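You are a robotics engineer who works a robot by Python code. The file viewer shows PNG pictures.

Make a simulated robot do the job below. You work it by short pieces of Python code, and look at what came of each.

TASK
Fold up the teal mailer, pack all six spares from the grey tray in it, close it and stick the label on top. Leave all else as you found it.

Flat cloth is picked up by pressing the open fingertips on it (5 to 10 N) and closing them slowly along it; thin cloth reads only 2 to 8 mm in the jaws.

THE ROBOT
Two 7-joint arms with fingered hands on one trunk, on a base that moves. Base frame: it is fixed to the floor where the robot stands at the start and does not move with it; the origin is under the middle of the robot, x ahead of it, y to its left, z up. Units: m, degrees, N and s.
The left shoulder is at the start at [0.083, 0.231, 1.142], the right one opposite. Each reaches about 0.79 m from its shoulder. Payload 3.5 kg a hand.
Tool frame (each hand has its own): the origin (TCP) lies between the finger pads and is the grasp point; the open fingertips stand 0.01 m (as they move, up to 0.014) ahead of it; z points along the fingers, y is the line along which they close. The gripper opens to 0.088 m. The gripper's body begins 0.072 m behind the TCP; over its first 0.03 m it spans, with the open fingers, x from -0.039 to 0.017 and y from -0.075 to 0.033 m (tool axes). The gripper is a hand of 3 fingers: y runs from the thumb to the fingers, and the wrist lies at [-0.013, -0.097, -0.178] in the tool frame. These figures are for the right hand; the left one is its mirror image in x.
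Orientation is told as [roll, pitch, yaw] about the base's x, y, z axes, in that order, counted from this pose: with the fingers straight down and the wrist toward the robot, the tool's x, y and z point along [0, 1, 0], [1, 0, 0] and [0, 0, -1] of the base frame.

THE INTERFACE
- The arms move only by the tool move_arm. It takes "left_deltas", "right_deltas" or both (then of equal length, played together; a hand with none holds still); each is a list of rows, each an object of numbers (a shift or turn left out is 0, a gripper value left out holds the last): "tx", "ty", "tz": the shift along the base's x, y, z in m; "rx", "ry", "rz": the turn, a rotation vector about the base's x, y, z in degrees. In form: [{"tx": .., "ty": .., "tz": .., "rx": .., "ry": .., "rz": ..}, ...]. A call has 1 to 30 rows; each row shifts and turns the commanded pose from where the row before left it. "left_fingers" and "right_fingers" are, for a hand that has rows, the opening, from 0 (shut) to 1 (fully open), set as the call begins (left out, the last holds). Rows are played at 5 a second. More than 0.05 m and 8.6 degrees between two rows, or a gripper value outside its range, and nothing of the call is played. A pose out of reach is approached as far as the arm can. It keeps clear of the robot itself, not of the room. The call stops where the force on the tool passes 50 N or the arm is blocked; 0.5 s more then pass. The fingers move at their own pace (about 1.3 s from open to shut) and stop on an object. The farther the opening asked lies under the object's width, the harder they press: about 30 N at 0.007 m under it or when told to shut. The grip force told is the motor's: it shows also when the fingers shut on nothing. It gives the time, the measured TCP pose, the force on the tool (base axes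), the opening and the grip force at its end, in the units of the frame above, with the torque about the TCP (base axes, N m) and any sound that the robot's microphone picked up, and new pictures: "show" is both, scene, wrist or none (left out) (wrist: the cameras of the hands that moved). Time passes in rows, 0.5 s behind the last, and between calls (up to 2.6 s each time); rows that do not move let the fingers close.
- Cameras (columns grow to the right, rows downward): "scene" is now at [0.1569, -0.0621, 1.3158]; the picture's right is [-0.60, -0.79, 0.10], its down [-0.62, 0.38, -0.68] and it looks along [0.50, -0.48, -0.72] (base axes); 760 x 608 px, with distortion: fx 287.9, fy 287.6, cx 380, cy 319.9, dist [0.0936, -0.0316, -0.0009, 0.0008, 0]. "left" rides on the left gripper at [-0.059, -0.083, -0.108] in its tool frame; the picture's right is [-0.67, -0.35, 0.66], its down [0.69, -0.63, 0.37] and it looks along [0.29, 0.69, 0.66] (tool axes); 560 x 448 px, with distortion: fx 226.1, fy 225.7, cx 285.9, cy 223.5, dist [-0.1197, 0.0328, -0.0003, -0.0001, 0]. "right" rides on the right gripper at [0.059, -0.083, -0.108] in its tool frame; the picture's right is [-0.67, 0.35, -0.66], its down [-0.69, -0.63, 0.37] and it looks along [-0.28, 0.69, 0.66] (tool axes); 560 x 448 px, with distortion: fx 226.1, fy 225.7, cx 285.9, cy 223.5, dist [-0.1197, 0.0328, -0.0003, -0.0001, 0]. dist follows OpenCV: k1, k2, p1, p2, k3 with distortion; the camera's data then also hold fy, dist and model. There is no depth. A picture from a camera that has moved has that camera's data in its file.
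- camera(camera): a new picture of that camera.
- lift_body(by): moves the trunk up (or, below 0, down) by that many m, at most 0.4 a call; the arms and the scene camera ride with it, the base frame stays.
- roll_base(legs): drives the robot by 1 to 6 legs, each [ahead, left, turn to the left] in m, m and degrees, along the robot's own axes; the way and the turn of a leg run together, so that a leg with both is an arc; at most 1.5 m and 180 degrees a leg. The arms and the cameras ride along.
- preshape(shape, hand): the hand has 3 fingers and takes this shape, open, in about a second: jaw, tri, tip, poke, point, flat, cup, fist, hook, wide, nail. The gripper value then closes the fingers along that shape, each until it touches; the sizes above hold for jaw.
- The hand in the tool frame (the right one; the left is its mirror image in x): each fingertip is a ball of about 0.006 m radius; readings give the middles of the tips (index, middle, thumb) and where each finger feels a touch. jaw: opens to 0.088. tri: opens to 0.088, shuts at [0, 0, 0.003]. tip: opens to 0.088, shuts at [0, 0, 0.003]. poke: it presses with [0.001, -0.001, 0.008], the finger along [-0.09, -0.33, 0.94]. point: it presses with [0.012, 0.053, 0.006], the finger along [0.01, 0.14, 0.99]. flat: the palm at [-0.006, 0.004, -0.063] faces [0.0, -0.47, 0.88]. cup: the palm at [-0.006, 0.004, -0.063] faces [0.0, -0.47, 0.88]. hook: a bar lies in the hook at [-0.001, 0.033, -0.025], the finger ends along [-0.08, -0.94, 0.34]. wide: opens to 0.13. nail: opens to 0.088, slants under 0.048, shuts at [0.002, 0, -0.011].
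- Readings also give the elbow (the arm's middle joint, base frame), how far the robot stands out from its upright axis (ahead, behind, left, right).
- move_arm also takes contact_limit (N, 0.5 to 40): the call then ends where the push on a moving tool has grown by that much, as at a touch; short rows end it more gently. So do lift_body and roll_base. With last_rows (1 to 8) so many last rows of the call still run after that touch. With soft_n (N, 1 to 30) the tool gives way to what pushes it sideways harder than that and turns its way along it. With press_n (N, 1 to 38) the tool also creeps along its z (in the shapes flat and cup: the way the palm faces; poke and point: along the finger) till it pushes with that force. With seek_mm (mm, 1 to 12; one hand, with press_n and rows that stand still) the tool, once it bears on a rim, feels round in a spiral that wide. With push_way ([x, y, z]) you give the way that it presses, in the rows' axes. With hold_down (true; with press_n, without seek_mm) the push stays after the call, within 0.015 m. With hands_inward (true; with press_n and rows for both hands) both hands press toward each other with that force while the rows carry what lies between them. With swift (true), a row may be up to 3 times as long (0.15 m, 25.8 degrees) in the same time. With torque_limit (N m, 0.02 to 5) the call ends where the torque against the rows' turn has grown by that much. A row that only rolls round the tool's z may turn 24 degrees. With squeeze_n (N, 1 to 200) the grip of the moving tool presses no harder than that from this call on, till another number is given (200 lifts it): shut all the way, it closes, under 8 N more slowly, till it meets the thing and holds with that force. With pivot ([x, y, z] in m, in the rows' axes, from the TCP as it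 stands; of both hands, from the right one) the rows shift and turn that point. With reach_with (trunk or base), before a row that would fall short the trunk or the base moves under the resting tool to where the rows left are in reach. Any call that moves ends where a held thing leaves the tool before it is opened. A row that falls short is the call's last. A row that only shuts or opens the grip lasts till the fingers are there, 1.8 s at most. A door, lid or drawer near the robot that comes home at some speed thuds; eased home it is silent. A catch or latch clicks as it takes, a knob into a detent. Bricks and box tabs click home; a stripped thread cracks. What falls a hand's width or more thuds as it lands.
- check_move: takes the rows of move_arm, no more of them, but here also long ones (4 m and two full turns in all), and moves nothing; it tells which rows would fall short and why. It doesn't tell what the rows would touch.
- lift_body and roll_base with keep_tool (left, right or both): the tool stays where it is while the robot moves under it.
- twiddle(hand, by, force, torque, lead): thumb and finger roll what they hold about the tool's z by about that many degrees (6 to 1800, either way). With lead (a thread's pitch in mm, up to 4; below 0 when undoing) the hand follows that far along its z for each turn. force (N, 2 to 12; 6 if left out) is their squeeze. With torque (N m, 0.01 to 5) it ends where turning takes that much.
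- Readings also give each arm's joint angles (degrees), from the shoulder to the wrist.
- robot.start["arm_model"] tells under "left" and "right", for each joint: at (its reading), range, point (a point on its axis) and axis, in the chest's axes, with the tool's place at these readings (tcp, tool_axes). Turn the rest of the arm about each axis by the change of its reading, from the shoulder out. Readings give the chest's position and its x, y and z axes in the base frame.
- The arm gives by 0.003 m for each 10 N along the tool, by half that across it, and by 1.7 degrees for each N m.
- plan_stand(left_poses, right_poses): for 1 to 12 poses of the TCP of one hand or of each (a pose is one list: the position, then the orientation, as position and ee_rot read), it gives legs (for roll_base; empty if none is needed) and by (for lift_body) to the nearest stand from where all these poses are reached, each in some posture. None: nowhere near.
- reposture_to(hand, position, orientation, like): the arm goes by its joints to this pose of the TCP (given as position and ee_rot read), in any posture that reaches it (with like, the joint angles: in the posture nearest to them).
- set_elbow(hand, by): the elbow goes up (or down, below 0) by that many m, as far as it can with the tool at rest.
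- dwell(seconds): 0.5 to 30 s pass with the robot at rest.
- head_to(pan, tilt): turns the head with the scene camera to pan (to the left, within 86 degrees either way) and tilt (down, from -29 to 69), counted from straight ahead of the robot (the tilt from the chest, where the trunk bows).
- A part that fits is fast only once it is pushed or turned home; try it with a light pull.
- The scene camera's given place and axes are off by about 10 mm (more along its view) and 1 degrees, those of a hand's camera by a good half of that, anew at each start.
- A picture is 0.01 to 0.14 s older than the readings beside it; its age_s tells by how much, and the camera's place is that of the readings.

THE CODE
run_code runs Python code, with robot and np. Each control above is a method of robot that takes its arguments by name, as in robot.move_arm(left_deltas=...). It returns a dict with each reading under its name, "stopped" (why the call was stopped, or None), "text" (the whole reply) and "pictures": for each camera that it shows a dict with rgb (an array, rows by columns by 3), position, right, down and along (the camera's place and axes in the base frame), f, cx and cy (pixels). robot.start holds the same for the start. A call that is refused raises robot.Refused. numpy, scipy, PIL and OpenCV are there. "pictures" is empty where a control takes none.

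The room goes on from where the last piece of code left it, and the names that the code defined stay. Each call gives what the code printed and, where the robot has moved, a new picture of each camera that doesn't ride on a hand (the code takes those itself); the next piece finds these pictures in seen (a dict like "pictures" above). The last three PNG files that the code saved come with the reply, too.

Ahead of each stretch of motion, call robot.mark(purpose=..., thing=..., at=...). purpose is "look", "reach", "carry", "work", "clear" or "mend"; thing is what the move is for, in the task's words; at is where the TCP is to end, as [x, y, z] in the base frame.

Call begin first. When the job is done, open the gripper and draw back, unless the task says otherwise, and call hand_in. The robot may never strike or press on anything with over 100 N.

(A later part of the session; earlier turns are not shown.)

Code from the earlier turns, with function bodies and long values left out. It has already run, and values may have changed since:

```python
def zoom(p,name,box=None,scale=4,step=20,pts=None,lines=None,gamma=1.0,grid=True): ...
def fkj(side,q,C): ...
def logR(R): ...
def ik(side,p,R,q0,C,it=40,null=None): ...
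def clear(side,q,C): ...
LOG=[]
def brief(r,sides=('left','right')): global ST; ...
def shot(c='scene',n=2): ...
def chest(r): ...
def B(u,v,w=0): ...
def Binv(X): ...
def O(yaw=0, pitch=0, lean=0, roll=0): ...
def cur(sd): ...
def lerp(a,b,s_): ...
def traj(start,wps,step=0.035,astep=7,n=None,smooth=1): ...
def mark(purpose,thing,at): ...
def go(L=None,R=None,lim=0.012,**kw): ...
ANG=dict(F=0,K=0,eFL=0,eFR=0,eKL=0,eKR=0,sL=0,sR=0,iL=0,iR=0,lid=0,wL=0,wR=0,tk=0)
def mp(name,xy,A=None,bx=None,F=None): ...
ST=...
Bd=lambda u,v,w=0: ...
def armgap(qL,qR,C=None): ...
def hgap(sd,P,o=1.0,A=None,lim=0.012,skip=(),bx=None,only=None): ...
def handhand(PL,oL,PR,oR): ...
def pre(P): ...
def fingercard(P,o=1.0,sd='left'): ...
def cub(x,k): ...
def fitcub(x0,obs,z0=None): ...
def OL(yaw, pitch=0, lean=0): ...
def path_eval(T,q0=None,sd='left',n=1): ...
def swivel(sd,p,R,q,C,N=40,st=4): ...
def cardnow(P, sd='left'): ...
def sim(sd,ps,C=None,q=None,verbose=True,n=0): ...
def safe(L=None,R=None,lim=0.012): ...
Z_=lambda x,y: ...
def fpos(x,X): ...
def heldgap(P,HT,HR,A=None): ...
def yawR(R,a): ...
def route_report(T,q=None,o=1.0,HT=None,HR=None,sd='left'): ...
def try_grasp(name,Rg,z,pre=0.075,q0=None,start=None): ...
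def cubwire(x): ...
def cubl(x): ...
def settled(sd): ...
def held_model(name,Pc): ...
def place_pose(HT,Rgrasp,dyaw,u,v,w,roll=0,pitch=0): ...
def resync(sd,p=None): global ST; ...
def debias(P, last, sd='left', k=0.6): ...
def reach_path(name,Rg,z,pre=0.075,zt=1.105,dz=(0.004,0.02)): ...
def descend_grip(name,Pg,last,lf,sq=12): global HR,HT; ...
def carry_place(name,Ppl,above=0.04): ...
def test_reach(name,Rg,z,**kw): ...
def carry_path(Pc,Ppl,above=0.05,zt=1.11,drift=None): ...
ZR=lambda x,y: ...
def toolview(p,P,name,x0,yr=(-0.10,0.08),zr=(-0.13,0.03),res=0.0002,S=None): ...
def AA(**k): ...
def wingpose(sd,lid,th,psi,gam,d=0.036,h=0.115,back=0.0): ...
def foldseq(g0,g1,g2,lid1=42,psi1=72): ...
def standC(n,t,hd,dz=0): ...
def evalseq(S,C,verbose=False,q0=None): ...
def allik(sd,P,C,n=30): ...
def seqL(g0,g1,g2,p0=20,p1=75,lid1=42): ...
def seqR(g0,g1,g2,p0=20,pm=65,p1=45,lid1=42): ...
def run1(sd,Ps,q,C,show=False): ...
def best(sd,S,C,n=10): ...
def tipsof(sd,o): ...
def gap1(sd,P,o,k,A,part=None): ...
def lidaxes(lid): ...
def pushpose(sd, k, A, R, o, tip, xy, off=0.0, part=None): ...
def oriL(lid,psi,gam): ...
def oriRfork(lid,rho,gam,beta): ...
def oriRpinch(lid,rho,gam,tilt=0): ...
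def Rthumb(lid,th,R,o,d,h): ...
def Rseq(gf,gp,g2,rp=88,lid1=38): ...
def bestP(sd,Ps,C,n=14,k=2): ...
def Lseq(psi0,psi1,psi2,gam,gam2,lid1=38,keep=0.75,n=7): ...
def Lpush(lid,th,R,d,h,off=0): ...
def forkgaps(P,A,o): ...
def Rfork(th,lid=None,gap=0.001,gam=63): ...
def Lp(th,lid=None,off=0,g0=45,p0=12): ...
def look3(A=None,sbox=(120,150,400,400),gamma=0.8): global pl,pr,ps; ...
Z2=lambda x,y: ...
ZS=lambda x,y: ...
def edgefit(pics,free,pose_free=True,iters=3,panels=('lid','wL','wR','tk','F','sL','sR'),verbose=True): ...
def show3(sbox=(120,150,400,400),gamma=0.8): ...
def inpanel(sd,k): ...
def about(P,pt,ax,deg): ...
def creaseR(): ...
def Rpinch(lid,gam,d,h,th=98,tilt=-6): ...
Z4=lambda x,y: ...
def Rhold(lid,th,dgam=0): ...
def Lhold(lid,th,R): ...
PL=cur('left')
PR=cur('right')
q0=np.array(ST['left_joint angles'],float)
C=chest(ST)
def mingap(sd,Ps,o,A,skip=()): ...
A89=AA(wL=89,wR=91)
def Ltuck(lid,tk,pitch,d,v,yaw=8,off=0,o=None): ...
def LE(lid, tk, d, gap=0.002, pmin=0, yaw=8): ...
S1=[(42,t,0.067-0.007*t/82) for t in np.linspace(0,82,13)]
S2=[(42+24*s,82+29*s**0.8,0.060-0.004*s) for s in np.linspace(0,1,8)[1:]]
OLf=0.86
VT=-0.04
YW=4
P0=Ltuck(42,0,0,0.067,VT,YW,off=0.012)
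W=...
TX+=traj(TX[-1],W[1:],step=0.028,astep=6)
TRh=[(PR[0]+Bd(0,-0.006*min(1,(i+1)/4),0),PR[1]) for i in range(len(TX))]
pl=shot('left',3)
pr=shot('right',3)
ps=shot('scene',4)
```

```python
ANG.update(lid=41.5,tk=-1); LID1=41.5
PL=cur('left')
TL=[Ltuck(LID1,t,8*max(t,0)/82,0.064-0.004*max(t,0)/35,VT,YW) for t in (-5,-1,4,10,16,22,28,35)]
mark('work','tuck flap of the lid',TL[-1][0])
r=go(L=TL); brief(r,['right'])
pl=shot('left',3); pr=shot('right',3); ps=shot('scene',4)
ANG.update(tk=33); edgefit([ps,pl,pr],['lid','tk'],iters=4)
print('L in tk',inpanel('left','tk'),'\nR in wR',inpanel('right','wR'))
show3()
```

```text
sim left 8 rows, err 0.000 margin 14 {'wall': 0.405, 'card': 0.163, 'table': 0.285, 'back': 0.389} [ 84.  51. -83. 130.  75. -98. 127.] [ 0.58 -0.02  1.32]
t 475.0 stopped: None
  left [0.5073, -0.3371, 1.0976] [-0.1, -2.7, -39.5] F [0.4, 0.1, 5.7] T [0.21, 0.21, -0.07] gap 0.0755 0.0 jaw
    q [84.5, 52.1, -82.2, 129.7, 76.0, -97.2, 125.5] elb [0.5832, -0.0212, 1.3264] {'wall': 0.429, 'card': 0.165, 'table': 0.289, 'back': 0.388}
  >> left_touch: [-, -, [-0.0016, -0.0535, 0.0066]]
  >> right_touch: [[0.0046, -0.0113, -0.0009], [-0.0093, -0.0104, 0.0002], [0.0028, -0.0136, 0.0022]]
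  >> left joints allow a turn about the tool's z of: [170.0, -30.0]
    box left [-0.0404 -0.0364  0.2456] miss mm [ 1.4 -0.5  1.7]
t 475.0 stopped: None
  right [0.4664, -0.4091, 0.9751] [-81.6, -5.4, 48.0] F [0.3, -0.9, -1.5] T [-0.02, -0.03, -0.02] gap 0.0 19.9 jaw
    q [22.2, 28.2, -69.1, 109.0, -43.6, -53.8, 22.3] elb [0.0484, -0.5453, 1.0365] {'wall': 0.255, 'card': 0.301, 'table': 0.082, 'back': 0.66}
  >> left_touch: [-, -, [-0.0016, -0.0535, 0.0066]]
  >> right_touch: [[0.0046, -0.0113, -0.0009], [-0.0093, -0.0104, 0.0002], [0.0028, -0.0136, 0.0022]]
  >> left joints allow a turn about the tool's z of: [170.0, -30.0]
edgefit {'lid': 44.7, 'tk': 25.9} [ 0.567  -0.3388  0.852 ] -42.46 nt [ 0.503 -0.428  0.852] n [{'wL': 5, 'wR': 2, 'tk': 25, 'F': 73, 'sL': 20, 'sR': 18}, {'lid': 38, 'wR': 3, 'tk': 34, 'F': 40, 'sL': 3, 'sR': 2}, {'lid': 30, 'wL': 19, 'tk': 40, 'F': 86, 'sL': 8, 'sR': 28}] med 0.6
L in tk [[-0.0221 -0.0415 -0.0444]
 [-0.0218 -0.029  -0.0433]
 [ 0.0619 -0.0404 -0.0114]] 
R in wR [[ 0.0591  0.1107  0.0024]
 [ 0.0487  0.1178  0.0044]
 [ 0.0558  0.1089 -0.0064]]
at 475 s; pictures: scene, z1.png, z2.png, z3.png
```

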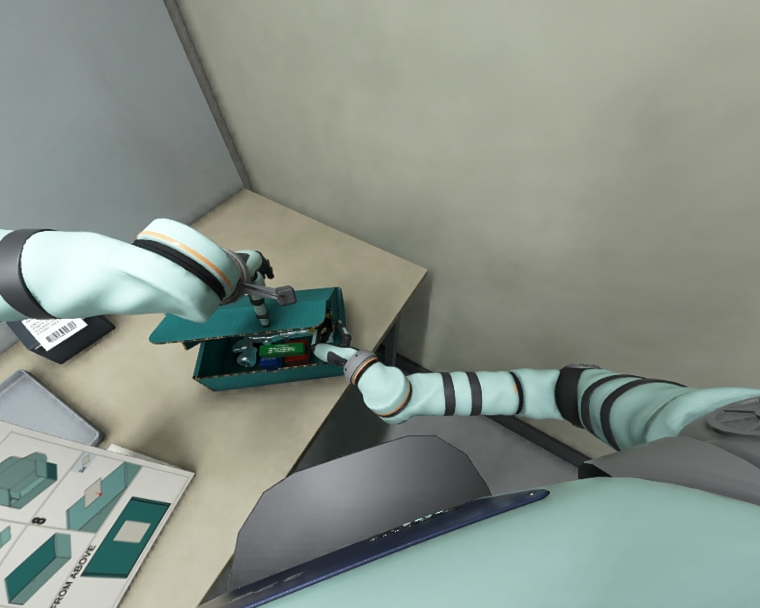

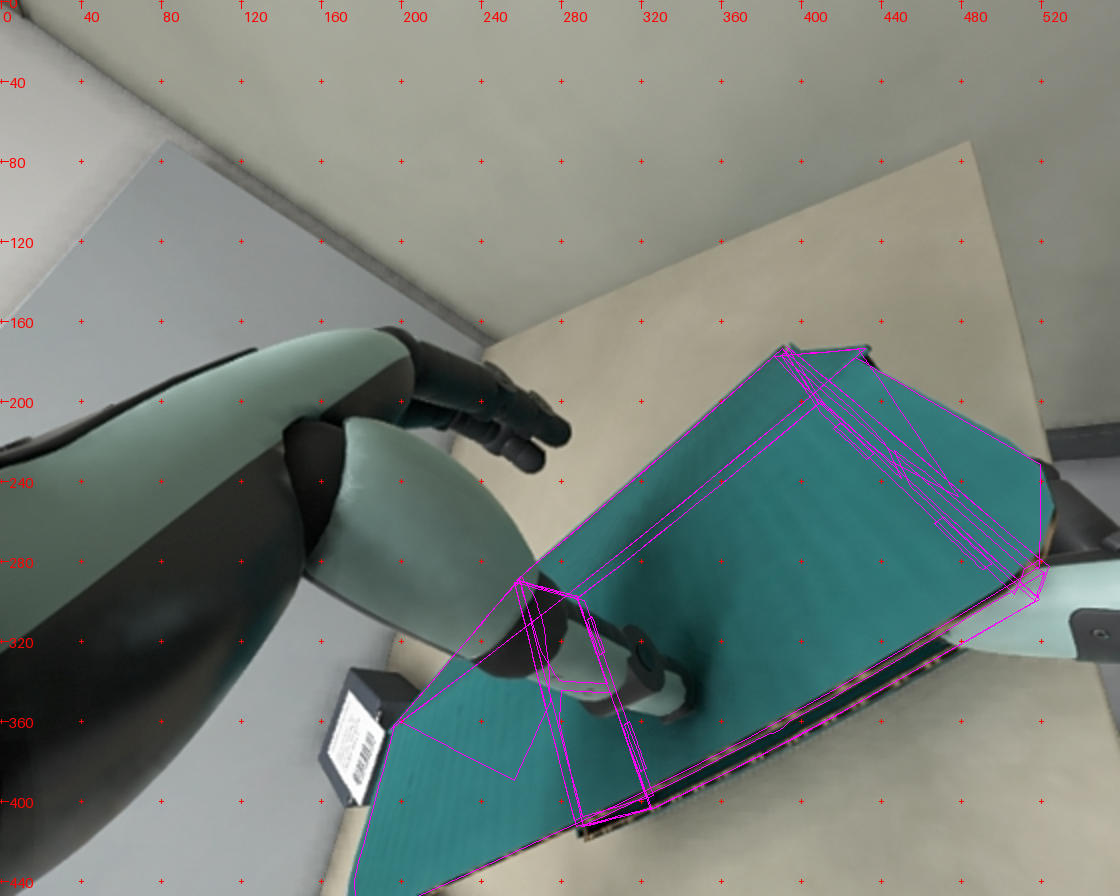

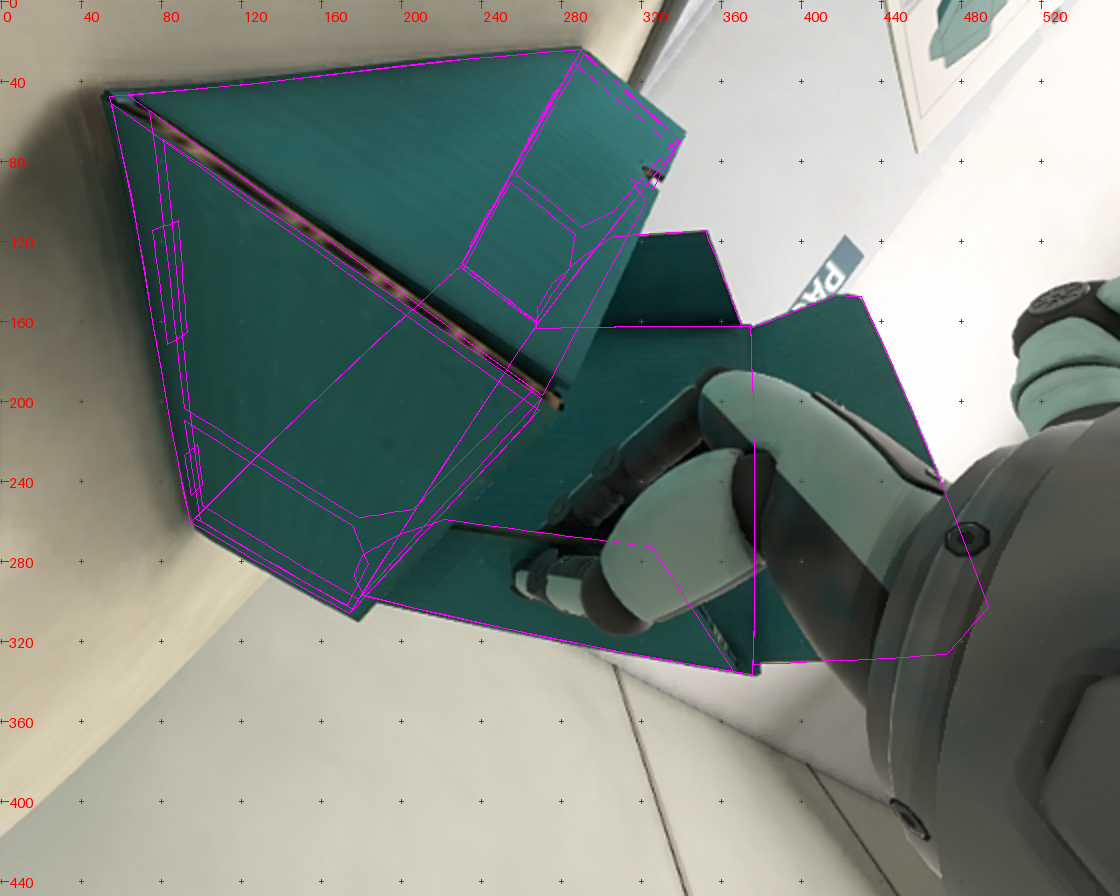

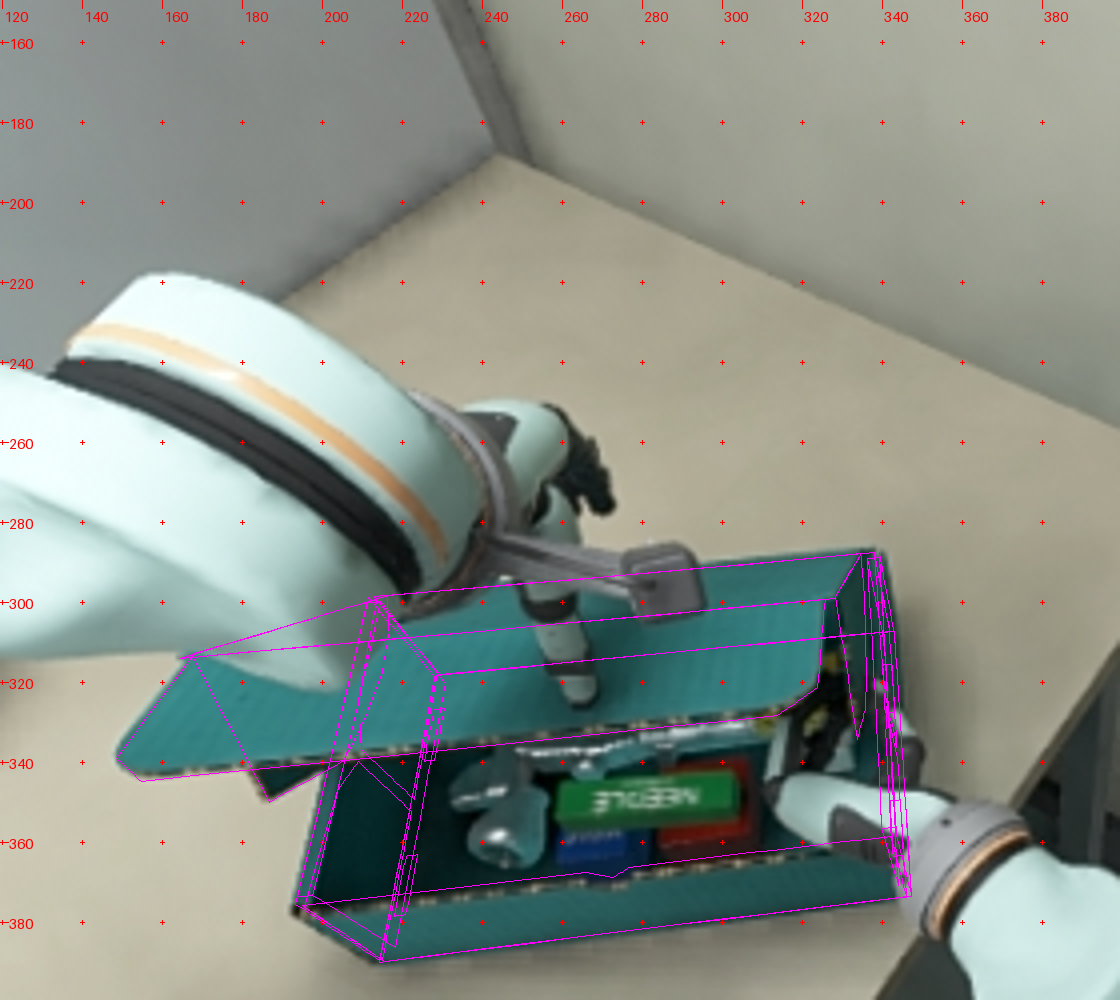

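```python
import inspect, linecache
ks=sorted([k for k in linecache.cache if k.startswith('code')],key=lambda s:int(s[4:]))
pl=shot('left',3); pr=shot('right',3); ps=shot('scene',4)
resync('left'); resync('right')
edgefit([ps,pl,pr],['lid','tk'],iters=4)
print('L in tk',inpanel('left','tk'),'\nR in wR',inpanel('right','wR'))
print(ST['text'])
show3()
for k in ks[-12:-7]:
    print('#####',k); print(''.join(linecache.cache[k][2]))
```

```text
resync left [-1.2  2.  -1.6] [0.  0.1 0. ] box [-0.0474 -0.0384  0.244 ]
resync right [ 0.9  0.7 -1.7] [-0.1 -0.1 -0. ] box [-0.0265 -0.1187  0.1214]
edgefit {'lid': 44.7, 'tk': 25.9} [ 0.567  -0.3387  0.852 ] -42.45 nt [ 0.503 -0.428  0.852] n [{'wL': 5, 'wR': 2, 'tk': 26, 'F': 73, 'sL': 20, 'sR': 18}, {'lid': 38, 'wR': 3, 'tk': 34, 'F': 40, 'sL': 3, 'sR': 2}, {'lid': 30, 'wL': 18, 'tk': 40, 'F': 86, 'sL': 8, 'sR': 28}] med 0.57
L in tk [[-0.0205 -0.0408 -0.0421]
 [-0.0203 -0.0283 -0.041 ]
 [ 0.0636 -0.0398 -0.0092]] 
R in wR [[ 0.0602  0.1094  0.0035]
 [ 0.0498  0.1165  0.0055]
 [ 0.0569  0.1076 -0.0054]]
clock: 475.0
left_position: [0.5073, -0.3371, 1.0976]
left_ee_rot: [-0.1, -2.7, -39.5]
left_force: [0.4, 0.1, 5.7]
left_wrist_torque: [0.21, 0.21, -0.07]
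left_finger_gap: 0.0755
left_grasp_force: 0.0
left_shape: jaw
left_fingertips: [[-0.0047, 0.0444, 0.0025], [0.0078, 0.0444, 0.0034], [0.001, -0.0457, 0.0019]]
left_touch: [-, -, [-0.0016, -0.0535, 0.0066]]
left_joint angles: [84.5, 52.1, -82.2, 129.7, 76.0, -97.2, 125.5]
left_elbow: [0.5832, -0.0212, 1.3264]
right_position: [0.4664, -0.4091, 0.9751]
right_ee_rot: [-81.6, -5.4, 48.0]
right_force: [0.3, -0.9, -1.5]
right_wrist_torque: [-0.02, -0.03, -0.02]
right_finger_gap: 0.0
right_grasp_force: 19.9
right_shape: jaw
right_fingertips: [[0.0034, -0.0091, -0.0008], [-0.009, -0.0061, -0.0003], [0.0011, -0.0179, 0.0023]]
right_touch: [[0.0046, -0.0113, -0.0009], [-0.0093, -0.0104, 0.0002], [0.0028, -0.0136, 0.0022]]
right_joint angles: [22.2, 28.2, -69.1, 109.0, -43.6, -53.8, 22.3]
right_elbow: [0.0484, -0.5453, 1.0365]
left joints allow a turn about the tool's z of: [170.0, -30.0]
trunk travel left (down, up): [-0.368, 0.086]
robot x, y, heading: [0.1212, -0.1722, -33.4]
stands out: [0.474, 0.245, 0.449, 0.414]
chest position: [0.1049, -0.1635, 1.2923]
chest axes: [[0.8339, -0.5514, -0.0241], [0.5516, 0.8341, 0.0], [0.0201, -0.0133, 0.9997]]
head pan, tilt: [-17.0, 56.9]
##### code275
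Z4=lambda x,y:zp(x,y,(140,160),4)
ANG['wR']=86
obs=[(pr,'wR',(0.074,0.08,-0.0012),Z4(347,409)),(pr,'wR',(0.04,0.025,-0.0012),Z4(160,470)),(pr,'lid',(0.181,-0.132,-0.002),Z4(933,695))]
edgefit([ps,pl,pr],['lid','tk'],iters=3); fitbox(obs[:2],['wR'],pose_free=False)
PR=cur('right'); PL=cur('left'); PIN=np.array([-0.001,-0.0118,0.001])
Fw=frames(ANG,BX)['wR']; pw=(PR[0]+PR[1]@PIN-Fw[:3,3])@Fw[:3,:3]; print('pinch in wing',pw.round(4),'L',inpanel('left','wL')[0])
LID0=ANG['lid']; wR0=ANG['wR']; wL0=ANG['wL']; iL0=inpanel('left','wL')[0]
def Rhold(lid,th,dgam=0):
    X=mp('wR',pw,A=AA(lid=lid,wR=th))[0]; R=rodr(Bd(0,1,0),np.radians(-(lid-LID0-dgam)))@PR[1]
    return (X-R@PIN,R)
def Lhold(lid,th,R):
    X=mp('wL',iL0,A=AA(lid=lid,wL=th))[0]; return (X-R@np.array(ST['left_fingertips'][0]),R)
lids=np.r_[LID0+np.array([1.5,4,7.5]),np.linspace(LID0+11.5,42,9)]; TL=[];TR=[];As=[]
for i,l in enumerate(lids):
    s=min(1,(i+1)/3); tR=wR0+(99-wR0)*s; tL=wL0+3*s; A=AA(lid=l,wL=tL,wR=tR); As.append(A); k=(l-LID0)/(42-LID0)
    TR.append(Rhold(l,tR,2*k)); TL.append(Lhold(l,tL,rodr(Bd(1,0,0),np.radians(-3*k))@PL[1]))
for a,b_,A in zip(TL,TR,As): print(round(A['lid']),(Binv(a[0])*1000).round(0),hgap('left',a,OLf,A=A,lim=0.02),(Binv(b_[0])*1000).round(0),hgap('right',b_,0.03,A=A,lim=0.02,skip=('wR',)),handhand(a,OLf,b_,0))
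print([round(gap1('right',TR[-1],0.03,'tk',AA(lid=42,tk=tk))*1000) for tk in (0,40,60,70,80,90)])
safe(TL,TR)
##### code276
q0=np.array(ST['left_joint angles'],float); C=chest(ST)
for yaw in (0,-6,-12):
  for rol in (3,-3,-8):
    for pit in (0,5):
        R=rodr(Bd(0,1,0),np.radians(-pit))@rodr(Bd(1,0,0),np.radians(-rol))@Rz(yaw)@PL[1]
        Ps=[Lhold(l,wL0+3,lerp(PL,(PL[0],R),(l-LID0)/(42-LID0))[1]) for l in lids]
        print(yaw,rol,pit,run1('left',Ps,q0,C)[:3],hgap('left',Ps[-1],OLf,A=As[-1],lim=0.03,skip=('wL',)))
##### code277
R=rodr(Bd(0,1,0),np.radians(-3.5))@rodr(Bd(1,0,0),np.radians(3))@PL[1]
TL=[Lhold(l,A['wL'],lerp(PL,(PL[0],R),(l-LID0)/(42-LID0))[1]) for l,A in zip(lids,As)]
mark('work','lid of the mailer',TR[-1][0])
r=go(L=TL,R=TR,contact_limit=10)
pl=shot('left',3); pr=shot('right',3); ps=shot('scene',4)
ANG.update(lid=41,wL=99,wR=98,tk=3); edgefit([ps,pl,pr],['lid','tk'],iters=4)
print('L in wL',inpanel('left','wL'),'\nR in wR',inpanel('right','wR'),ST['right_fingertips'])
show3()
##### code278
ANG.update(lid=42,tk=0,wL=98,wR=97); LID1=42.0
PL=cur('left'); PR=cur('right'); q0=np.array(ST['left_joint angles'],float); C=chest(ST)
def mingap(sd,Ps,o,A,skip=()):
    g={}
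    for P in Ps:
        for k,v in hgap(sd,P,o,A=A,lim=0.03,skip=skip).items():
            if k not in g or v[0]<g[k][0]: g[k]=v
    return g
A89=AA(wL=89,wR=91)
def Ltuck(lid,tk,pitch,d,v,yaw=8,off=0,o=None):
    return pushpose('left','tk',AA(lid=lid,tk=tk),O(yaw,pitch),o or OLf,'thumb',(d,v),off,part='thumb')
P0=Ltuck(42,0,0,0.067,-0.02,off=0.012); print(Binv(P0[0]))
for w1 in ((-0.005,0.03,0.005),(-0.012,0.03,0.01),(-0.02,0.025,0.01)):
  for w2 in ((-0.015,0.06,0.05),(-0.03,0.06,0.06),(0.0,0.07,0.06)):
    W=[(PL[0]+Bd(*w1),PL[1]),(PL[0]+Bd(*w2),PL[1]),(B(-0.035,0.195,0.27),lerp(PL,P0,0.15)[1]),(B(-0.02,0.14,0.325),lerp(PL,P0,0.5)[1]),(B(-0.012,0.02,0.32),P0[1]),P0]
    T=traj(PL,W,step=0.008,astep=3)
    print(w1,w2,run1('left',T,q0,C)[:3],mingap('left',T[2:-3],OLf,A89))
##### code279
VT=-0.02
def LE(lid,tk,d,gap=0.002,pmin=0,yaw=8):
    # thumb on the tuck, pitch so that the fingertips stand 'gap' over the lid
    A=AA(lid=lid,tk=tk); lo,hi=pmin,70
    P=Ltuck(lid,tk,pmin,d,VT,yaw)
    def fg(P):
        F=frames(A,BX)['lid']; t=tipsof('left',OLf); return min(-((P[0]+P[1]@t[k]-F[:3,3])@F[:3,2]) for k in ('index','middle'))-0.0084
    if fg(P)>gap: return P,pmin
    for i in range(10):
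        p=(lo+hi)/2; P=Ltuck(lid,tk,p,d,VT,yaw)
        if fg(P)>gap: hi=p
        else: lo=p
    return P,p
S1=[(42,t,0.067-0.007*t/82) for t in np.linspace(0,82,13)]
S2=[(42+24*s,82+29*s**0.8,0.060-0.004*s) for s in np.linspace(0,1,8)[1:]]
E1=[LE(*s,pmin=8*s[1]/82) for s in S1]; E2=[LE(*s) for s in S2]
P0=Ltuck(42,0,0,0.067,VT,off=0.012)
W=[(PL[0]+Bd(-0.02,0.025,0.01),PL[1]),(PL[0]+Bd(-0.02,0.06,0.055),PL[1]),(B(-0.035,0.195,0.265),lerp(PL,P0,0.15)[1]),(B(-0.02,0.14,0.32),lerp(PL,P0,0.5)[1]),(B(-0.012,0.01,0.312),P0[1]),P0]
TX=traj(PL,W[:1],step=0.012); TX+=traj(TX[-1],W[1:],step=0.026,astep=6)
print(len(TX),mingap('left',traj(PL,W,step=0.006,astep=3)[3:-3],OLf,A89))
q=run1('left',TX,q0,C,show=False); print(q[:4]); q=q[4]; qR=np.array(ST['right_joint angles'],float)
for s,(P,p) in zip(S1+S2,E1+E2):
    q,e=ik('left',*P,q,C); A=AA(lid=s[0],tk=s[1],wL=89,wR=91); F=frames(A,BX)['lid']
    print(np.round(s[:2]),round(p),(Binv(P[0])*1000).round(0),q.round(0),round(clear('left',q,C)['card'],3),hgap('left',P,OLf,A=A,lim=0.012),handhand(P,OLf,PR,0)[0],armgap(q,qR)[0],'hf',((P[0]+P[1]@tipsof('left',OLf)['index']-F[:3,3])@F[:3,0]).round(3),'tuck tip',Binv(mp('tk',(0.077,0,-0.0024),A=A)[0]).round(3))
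at 475 s; pictures: z1.png, z2.png, z3.png
```

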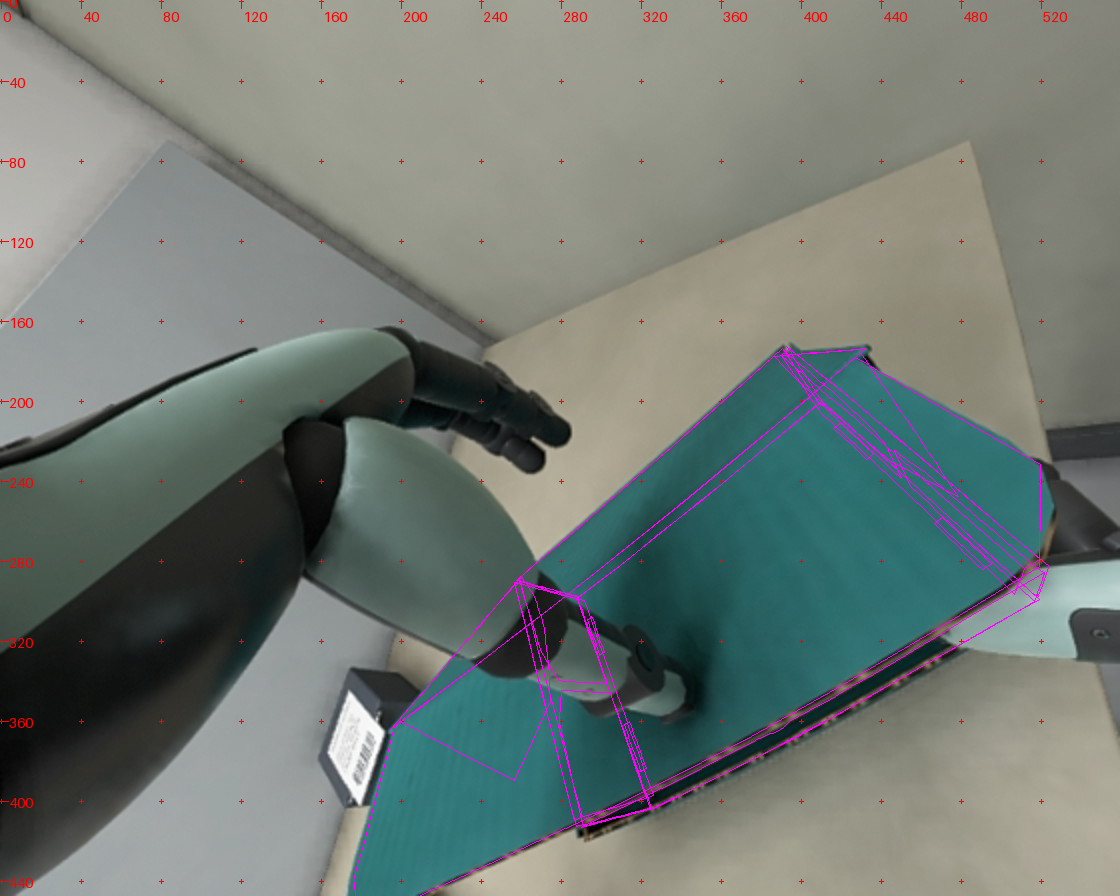

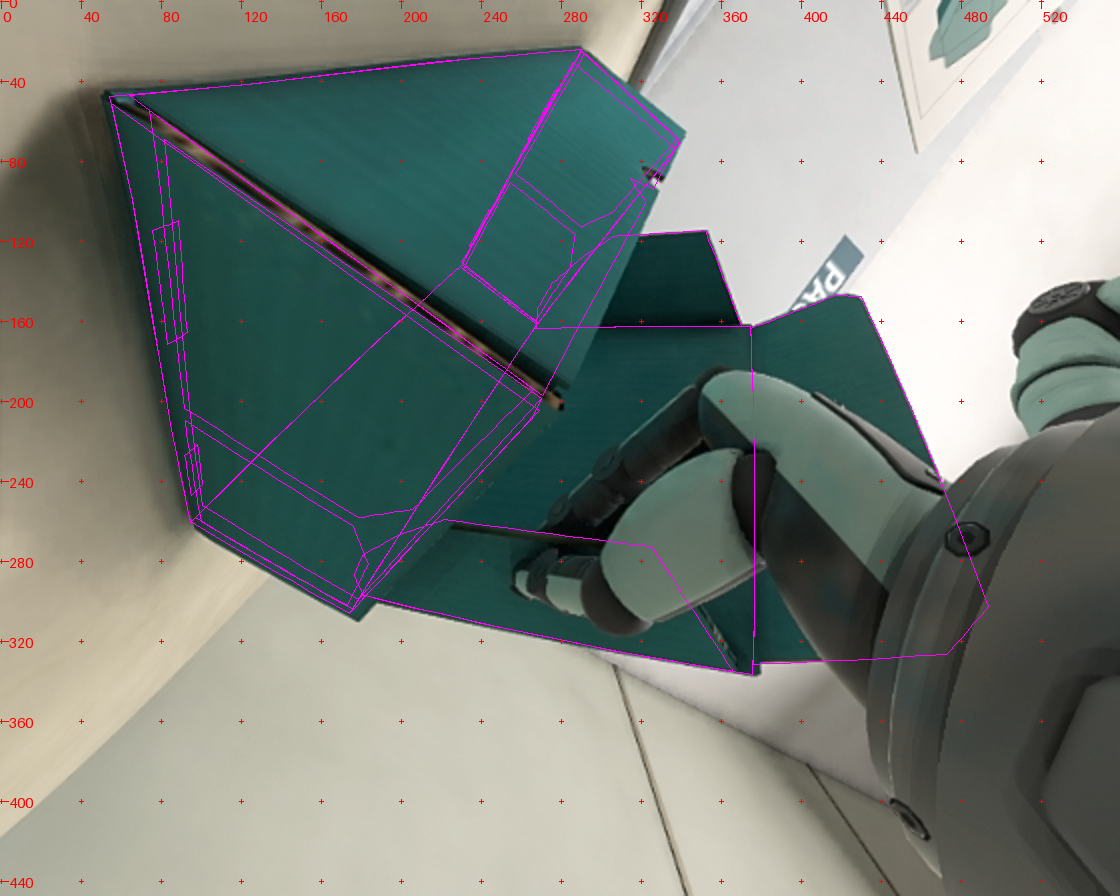

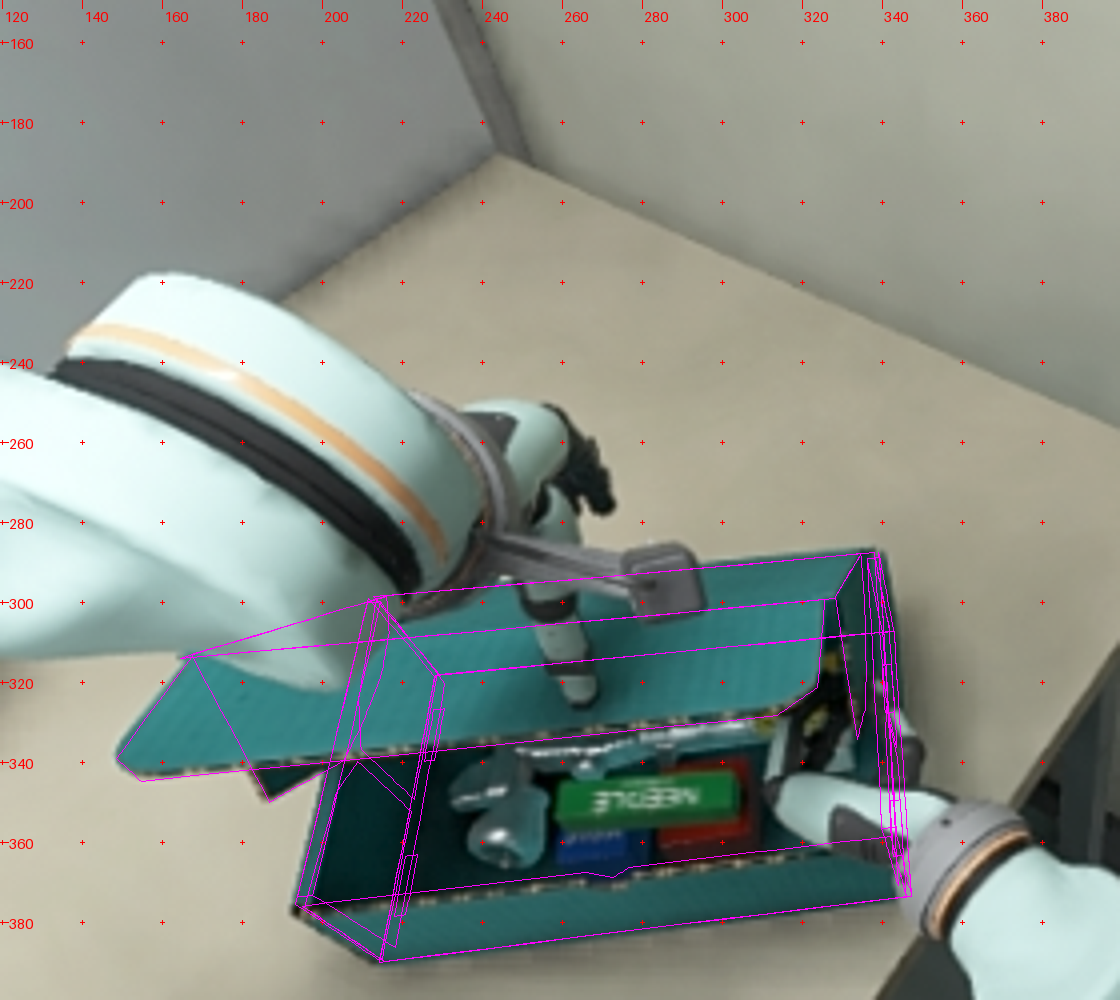

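```python
for r in LOG[-10:]:
    print(r['clock'],'L',r['left_force'],r['left_wrist_torque'],r['left_position'],'R',r['right_force'],r['right_wrist_torque'],r['right_position'],r['right_finger_gap'])
zoom(pr,'/tmp/z1.png',box=(30,10,400,350),scale=3,step=40,gamma=0.6)
zoom(ps,'/tmp/z2.png',box=(130,260,380,410),scale=5,step=20,gamma=0.7)
```

```text
453.3 L [2.4, -0.3, -0.7] [0.0, 0.01, 0.05] [0.7483, -0.2611, 1.0227] R [-1.8, -0.7, -0.6] [-0.05, -0.04, 0.2] [0.5242, -0.5108, 1.0837] 0.0481
455.5 L [3.2, 1.5, -0.4] [-0.04, 0.04, 0.06] [0.713, -0.2546, 1.0253] R [-1.7, -0.6, 1.2] [-0.05, -0.04, 0.15] [0.5244, -0.5023, 1.0839] 0.0595
457.3 L [4.0, 0.5, -0.5] [0.01, -0.01, 0.08] [0.6925, -0.2525, 1.0263] R [0.1, -0.8, -0.3] [0.01, 0.0, 0.06] [0.5254, -0.4759, 1.0711] 0.0633
459.8 L [3.5, 1.5, 0.0] [-0.05, -0.01, 0.15] [0.6611, -0.2622, 1.0233] R [-2.1, -1.5, 1.8] [-0.06, 0.05, -0.02] [0.5257, -0.4357, 1.0562] 0.0632
462.5 L [2.2, 0.6, 0.8] [0.0, -0.03, 0.12] [0.6609, -0.2623, 1.0231] R [1.2, -0.7, -0.3] [0.0, 0.0, 0.02] [0.5018, -0.4527, 1.0403] 0.0253
463.6 L [2.0, 1.6, -0.1] [-0.01, -0.05, 0.07] [0.6607, -0.2623, 1.0231] R [-1.8, 0.5, 1.8] [-0.03, 0.06, 0.02] [0.5012, -0.4524, 1.0432] 0.0
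467.8 L [0.5, 1.6, -0.8] [-0.01, -0.02, 0.12] [0.6234, -0.2301, 0.9721] R [-0.6, -2.6, 1.7] [-0.02, 0.0, -0.04] [0.4691, -0.4048, 0.9776] 0.0
472.9 L [0.5, 0.6, -0.5] [0.01, 0.02, -0.02] [0.5237, -0.3534, 1.133] R [-0.8, -1.8, 0.9] [-0.05, 0.03, -0.05] [0.4658, -0.4089, 0.9751] 0.0
475.0 L [0.4, 0.1, 5.7] [0.21, 0.21, -0.07] [0.5073, -0.3371, 1.0976] R [0.3, -0.9, -1.5] [-0.02, -0.03, -0.02] [0.4664, -0.4091, 0.9751] 0.0
475.0 L [0.4, 0.1, 5.7] [0.21, 0.21, -0.07] [0.5073, -0.3371, 1.0976] R [0.3, -0.9, -1.5] [-0.02, -0.03, -0.02] [0.4664, -0.4091, 0.9751] 0.0
at 475 s; pictures: z1.png, z2.png
```

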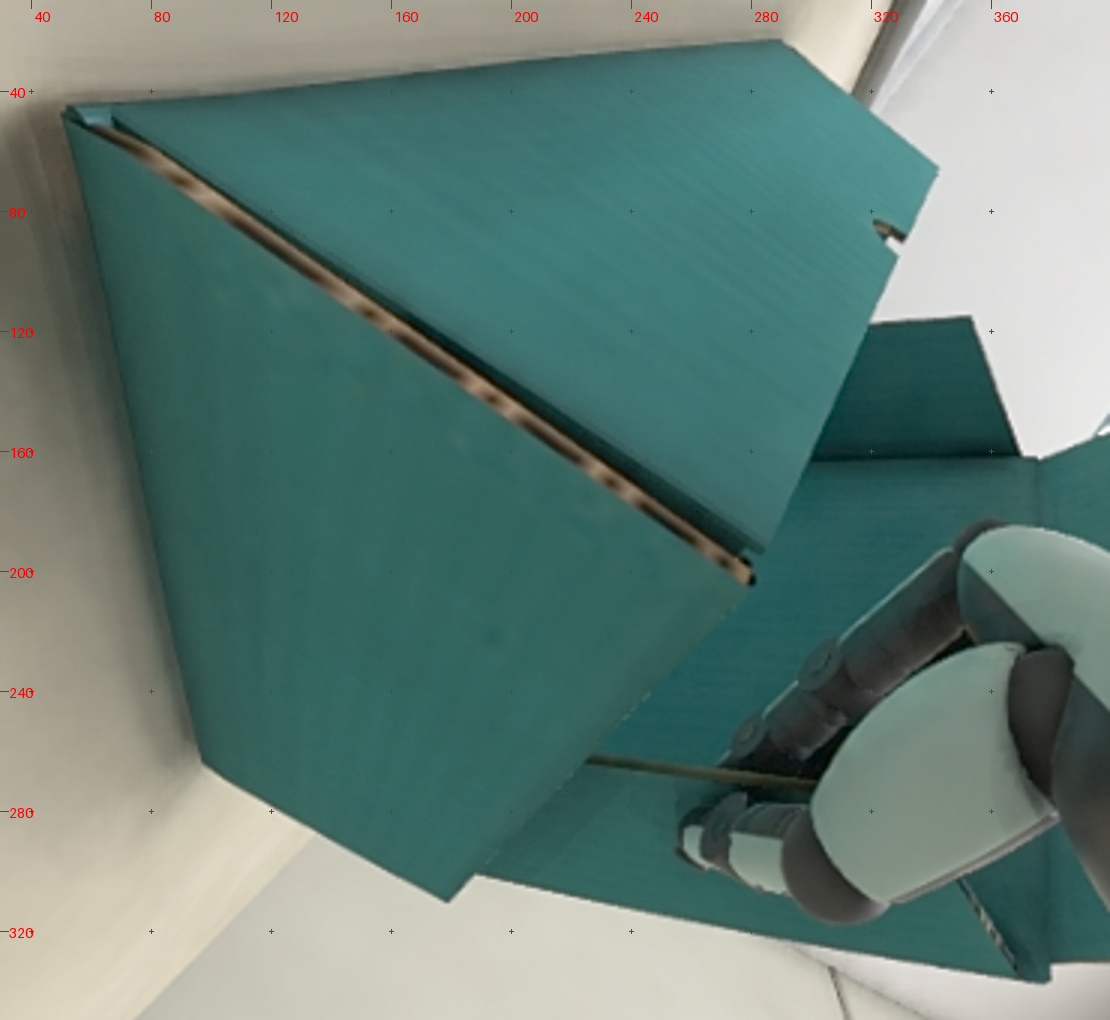

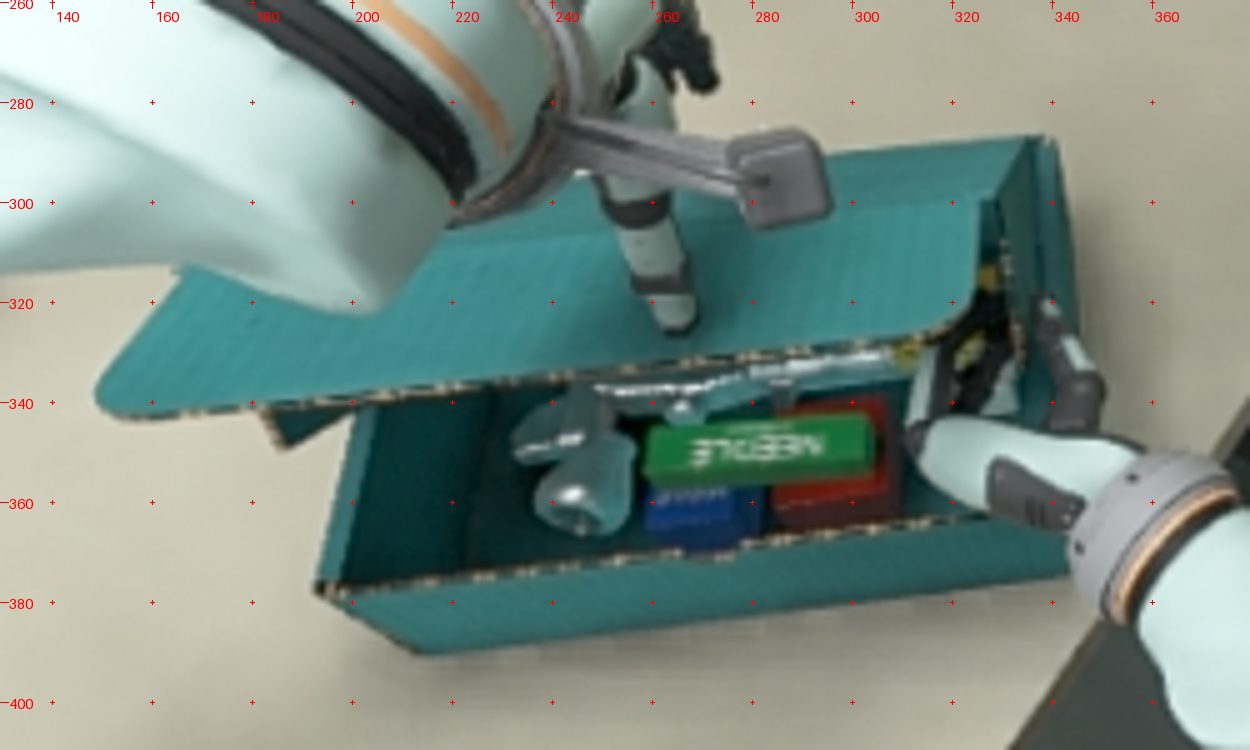

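```python
PL=cur('left'); PR=cur('right'); C=chest(ST); q0=np.array(ST['left_joint angles'],float); qR=np.array(ST['right_joint angles'],float)
print(Binv(PL[0]),np.degrees(logR(O(YW,3)@PL[1].T)))
Pn=Ltuck(44.7,25.9,3,0.0636,VT,YW); print('model pose now',Binv(Pn[0]),(Pn[0]-PL[0])*1000)
LID2=44.0
S1=[(LID2,t,0.063-0.003*(t-26)/58) for t in (30,35,41,48,55,62,69,75,80,84)]
E1=[LE(*s,pmin=3+5*(s[1]-26)/58,yaw=YW) for s in S1]
q=q0
for s,(P,p) in zip(S1,E1):
    q,e=ik('left',*P,q,C); A=AA(lid=s[0],tk=s[1],wL=89,wR=91)
    print(np.round(s[:2]),round(p),(Binv(P[0])*1000).round(0),q.round(0),round(clear('left',q,C)['card'],3),hgap('left',P,OLf,A=A,lim=0.012),handhand(P,OLf,PR,0),armgap(q,qR)[0],'R-tk',round(gap1('right',PR,0.03,'tk',A)*1000),'tip',Binv(mp('tk',(0.077,0,-0.0024),A=A)[0]).round(3))
print(hgap('right',PR,0.03,lim=0.03))
```

```text
[-0.0474 -0.0384  0.244 ] [-0.1161 -0.3819  1.0096]
model pose now [-0.0499 -0.037   0.2435] [-0.8925  2.7962 -0.4597]
[44. 30.] 3 [-49. -37. 242.] [ 84.  51. -83. 130.  75. -99. 128.] 0.162 {'tk': (0.0, 'thumb0')} (np.float64(89.8), 'thumb0', 'middle60') 0.137 R-tk 65 tip [-0.108  0.     0.235]
[44. 35.] 4 [-51. -37. 237.] [ 83.  51. -84. 131.  74. -99. 129.] 0.158 {'tk': (0.0, 'thumb0')} (np.float64(85.4), 'thumb0', 'middle60') 0.132 R-tk 60 tip [-0.11  -0.     0.229]
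[44. 41.] 4 [-52. -37. 231.] [ 83.  51. -84. 131.  72. -99. 130.] 0.153 {'tk': (0.0, 'thumb0')} (np.float64(80.1), 'thumb0', 'middle60') 0.126 R-tk 55 tip [-0.111  0.     0.221]
[44. 48.] 5 [-53. -37. 224.] [  81.   50.  -85.  131.   70. -100.  131.] 0.147 {'tk': (0.0, 'thumb0')} (np.float64(73.9), 'thumb0', 'middle60') 0.119 R-tk 49 tip [-0.111  0.     0.211]
[44. 55.] 6 [-53. -37. 217.] [  80.   50.  -86.  131.   68. -100.  131.] 0.141 {'tk': (0.0, 'thumb0')} (np.float64(67.7), 'thumb0', 'middle60') 0.113 R-tk 42 tip [-0.111 -0.     0.202]
[44. 62.] 6 [-52. -37. 210.] [  79.   50.  -86.  131.   66. -100.  132.] 0.135 {'lid': (9.2, 'middle0'), 'tk': (0.0, 'thumb0')} (np.float64(61.7), 'thumb0', 'middle60') 0.106 R-tk 33 tip [-0.109 -0.     0.193]
[44. 69.] 7 [-51. -37. 203.] [  78.   49.  -87.  130.   64. -100.  132.] 0.129 {'lid': (6.0, 'middle0'), 'tk': (0.0, 'thumb0')} (np.float64(56.1), 'thumb0', 'middle60') 0.101 R-tk 24 tip [-0.106 -0.     0.184]
[44. 75.] 7 [-48. -37. 197.] [  78.   49.  -87.  130.   62. -100.  132.] 0.125 {'lid': (4.0, 'middle0'), 'tk': (0.0, 'thumb0')} (np.float64(51.6), 'thumb0', 'middle60') 0.096 R-tk 17 tip [-0.103 -0.     0.176]
[44. 80.] 8 [-46. -37. 193.] [ 77.  48. -88. 129.  60. -99. 132.] 0.121 {'lid': (2.8, 'middle0'), 'tk': (0.0, 'thumb0')} (np.float64(48.2), 'thumb0', 'middle60') 0.092 R-tk 13 tip [-0.099 -0.     0.171]
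[44. 84.] 8 [-44. -37. 190.] [ 77.  48. -88. 128.  59. -99. 132.] 0.118 {'lid': (2.2, 'middle0'), 'tk': (0.0, 'thumb0')} (np.float64(45.8), 'thumb0', 'middle60') 0.089 R-tk 9 tip [-0.096 -0.     0.166]
{'wR': (-7.7, 'thumb10'), 'tR': (29.0, 'thumb25')}
at 475 s; pictures: none, as the robot has not moved
```

```python
TL=[e[0] for e in E1[:9]]
mark('work','tuck flap of the lid',TL[-1][0])
r=go(L=TL); brief(r,['right'])
pl=shot('left',3); pr=shot('right',3); ps=shot('scene',4)
ANG.update(tk=78,lid=44); edgefit([ps,pl,pr],['lid','tk'],iters=4)
print('L in tk',inpanel('left','tk'),'\nR in wR',inpanel('right','wR'),ST['left_touch'])
show3()
```

```text
sim left 9 rows, err 0.000 margin 13 {'wall': 0.432, 'card': 0.121, 'table': 0.231, 'back': 0.388} [ 77.  48. -88. 129.  60. -99. 132.] [ 0.58 -0.02  1.28]
t 477.4 stopped: None
  left [0.5078, -0.3362, 1.0461] [0.2, -7.9, -38.5] F [0.1, 1.5, 4.7] T [0.11, 0.17, -0.04] gap 0.0728 0.1 jaw
    q [76.9, 48.4, -87.2, 129.4, 60.6, -99.8, 131.9] elb [0.5817, -0.0272, 1.2836] {'wall': 0.434, 'card': 0.121, 'table': 0.234, 'back': 0.39}
  >> left_touch: [-, -, [-0.0009, -0.0432, 0.0058]]
  >> right_touch: [[0.0029, -0.0121, -0.0013], [-0.009, -0.0114, 0.0001], [0.0019, -0.0152, 0.0021]]
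  >> left joints allow a turn about the tool's z of: [70.0, -30.0]
    box left [-0.0454 -0.0381  0.1941] miss mm [-0.3 -1.2  1.2]
t 477.4 stopped: None
  right [0.4664, -0.4096, 0.9755] [-81.6, -5.4, 48.0] F [-0.8, -2.2, -0.7] T [0.0, -0.03, -0.02] gap 0.0 20.0 jaw
    q [22.2, 28.2, -69.1, 109.0, -43.6, -53.8, 22.3] elb [0.0484, -0.5453, 1.0365] {'wall': 0.255, 'card': 0.301, 'table': 0.082, 'back': 0.66}
  >> left_touch: [-, -, [-0.0009, -0.0432, 0.0058]]
  >> right_touch: [[0.0029, -0.0121, -0.0013], [-0.009, -0.0114, 0.0001], [0.0019, -0.0152, 0.0021]]
  >> left joints allow a turn about the tool's z of: [70.0, -30.0]
edgefit {'lid': 43.5, 'tk': 82.1} [ 0.5658 -0.3382  0.852 ] -42.63 nt [ 0.502 -0.427  0.852] n [{'tk': 4, 'F': 75, 'sL': 17, 'sR': 19}, {'lid': 30, 'wR': 4, 'tk': 33, 'F': 37, 'sL': 6, 'sR': 1}, {'lid': 30, 'wL': 17, 'tk': 36, 'F': 91, 'sL': 14, 'sR': 39}] med 0.58
L in tk [[-0.0183 -0.0393  0.0323]
 [-0.0171 -0.0268  0.0325]
 [ 0.0602 -0.0426 -0.0105]] 
R in wR [[ 0.0597  0.1084  0.0023]
 [ 0.0495  0.1157  0.0044]
 [ 0.056   0.1073 -0.0073]] [None, None, [-0.0009, -0.0432, 0.0058]]
at 477 s; pictures: scene, z1.png, z2.png, z3.png
```

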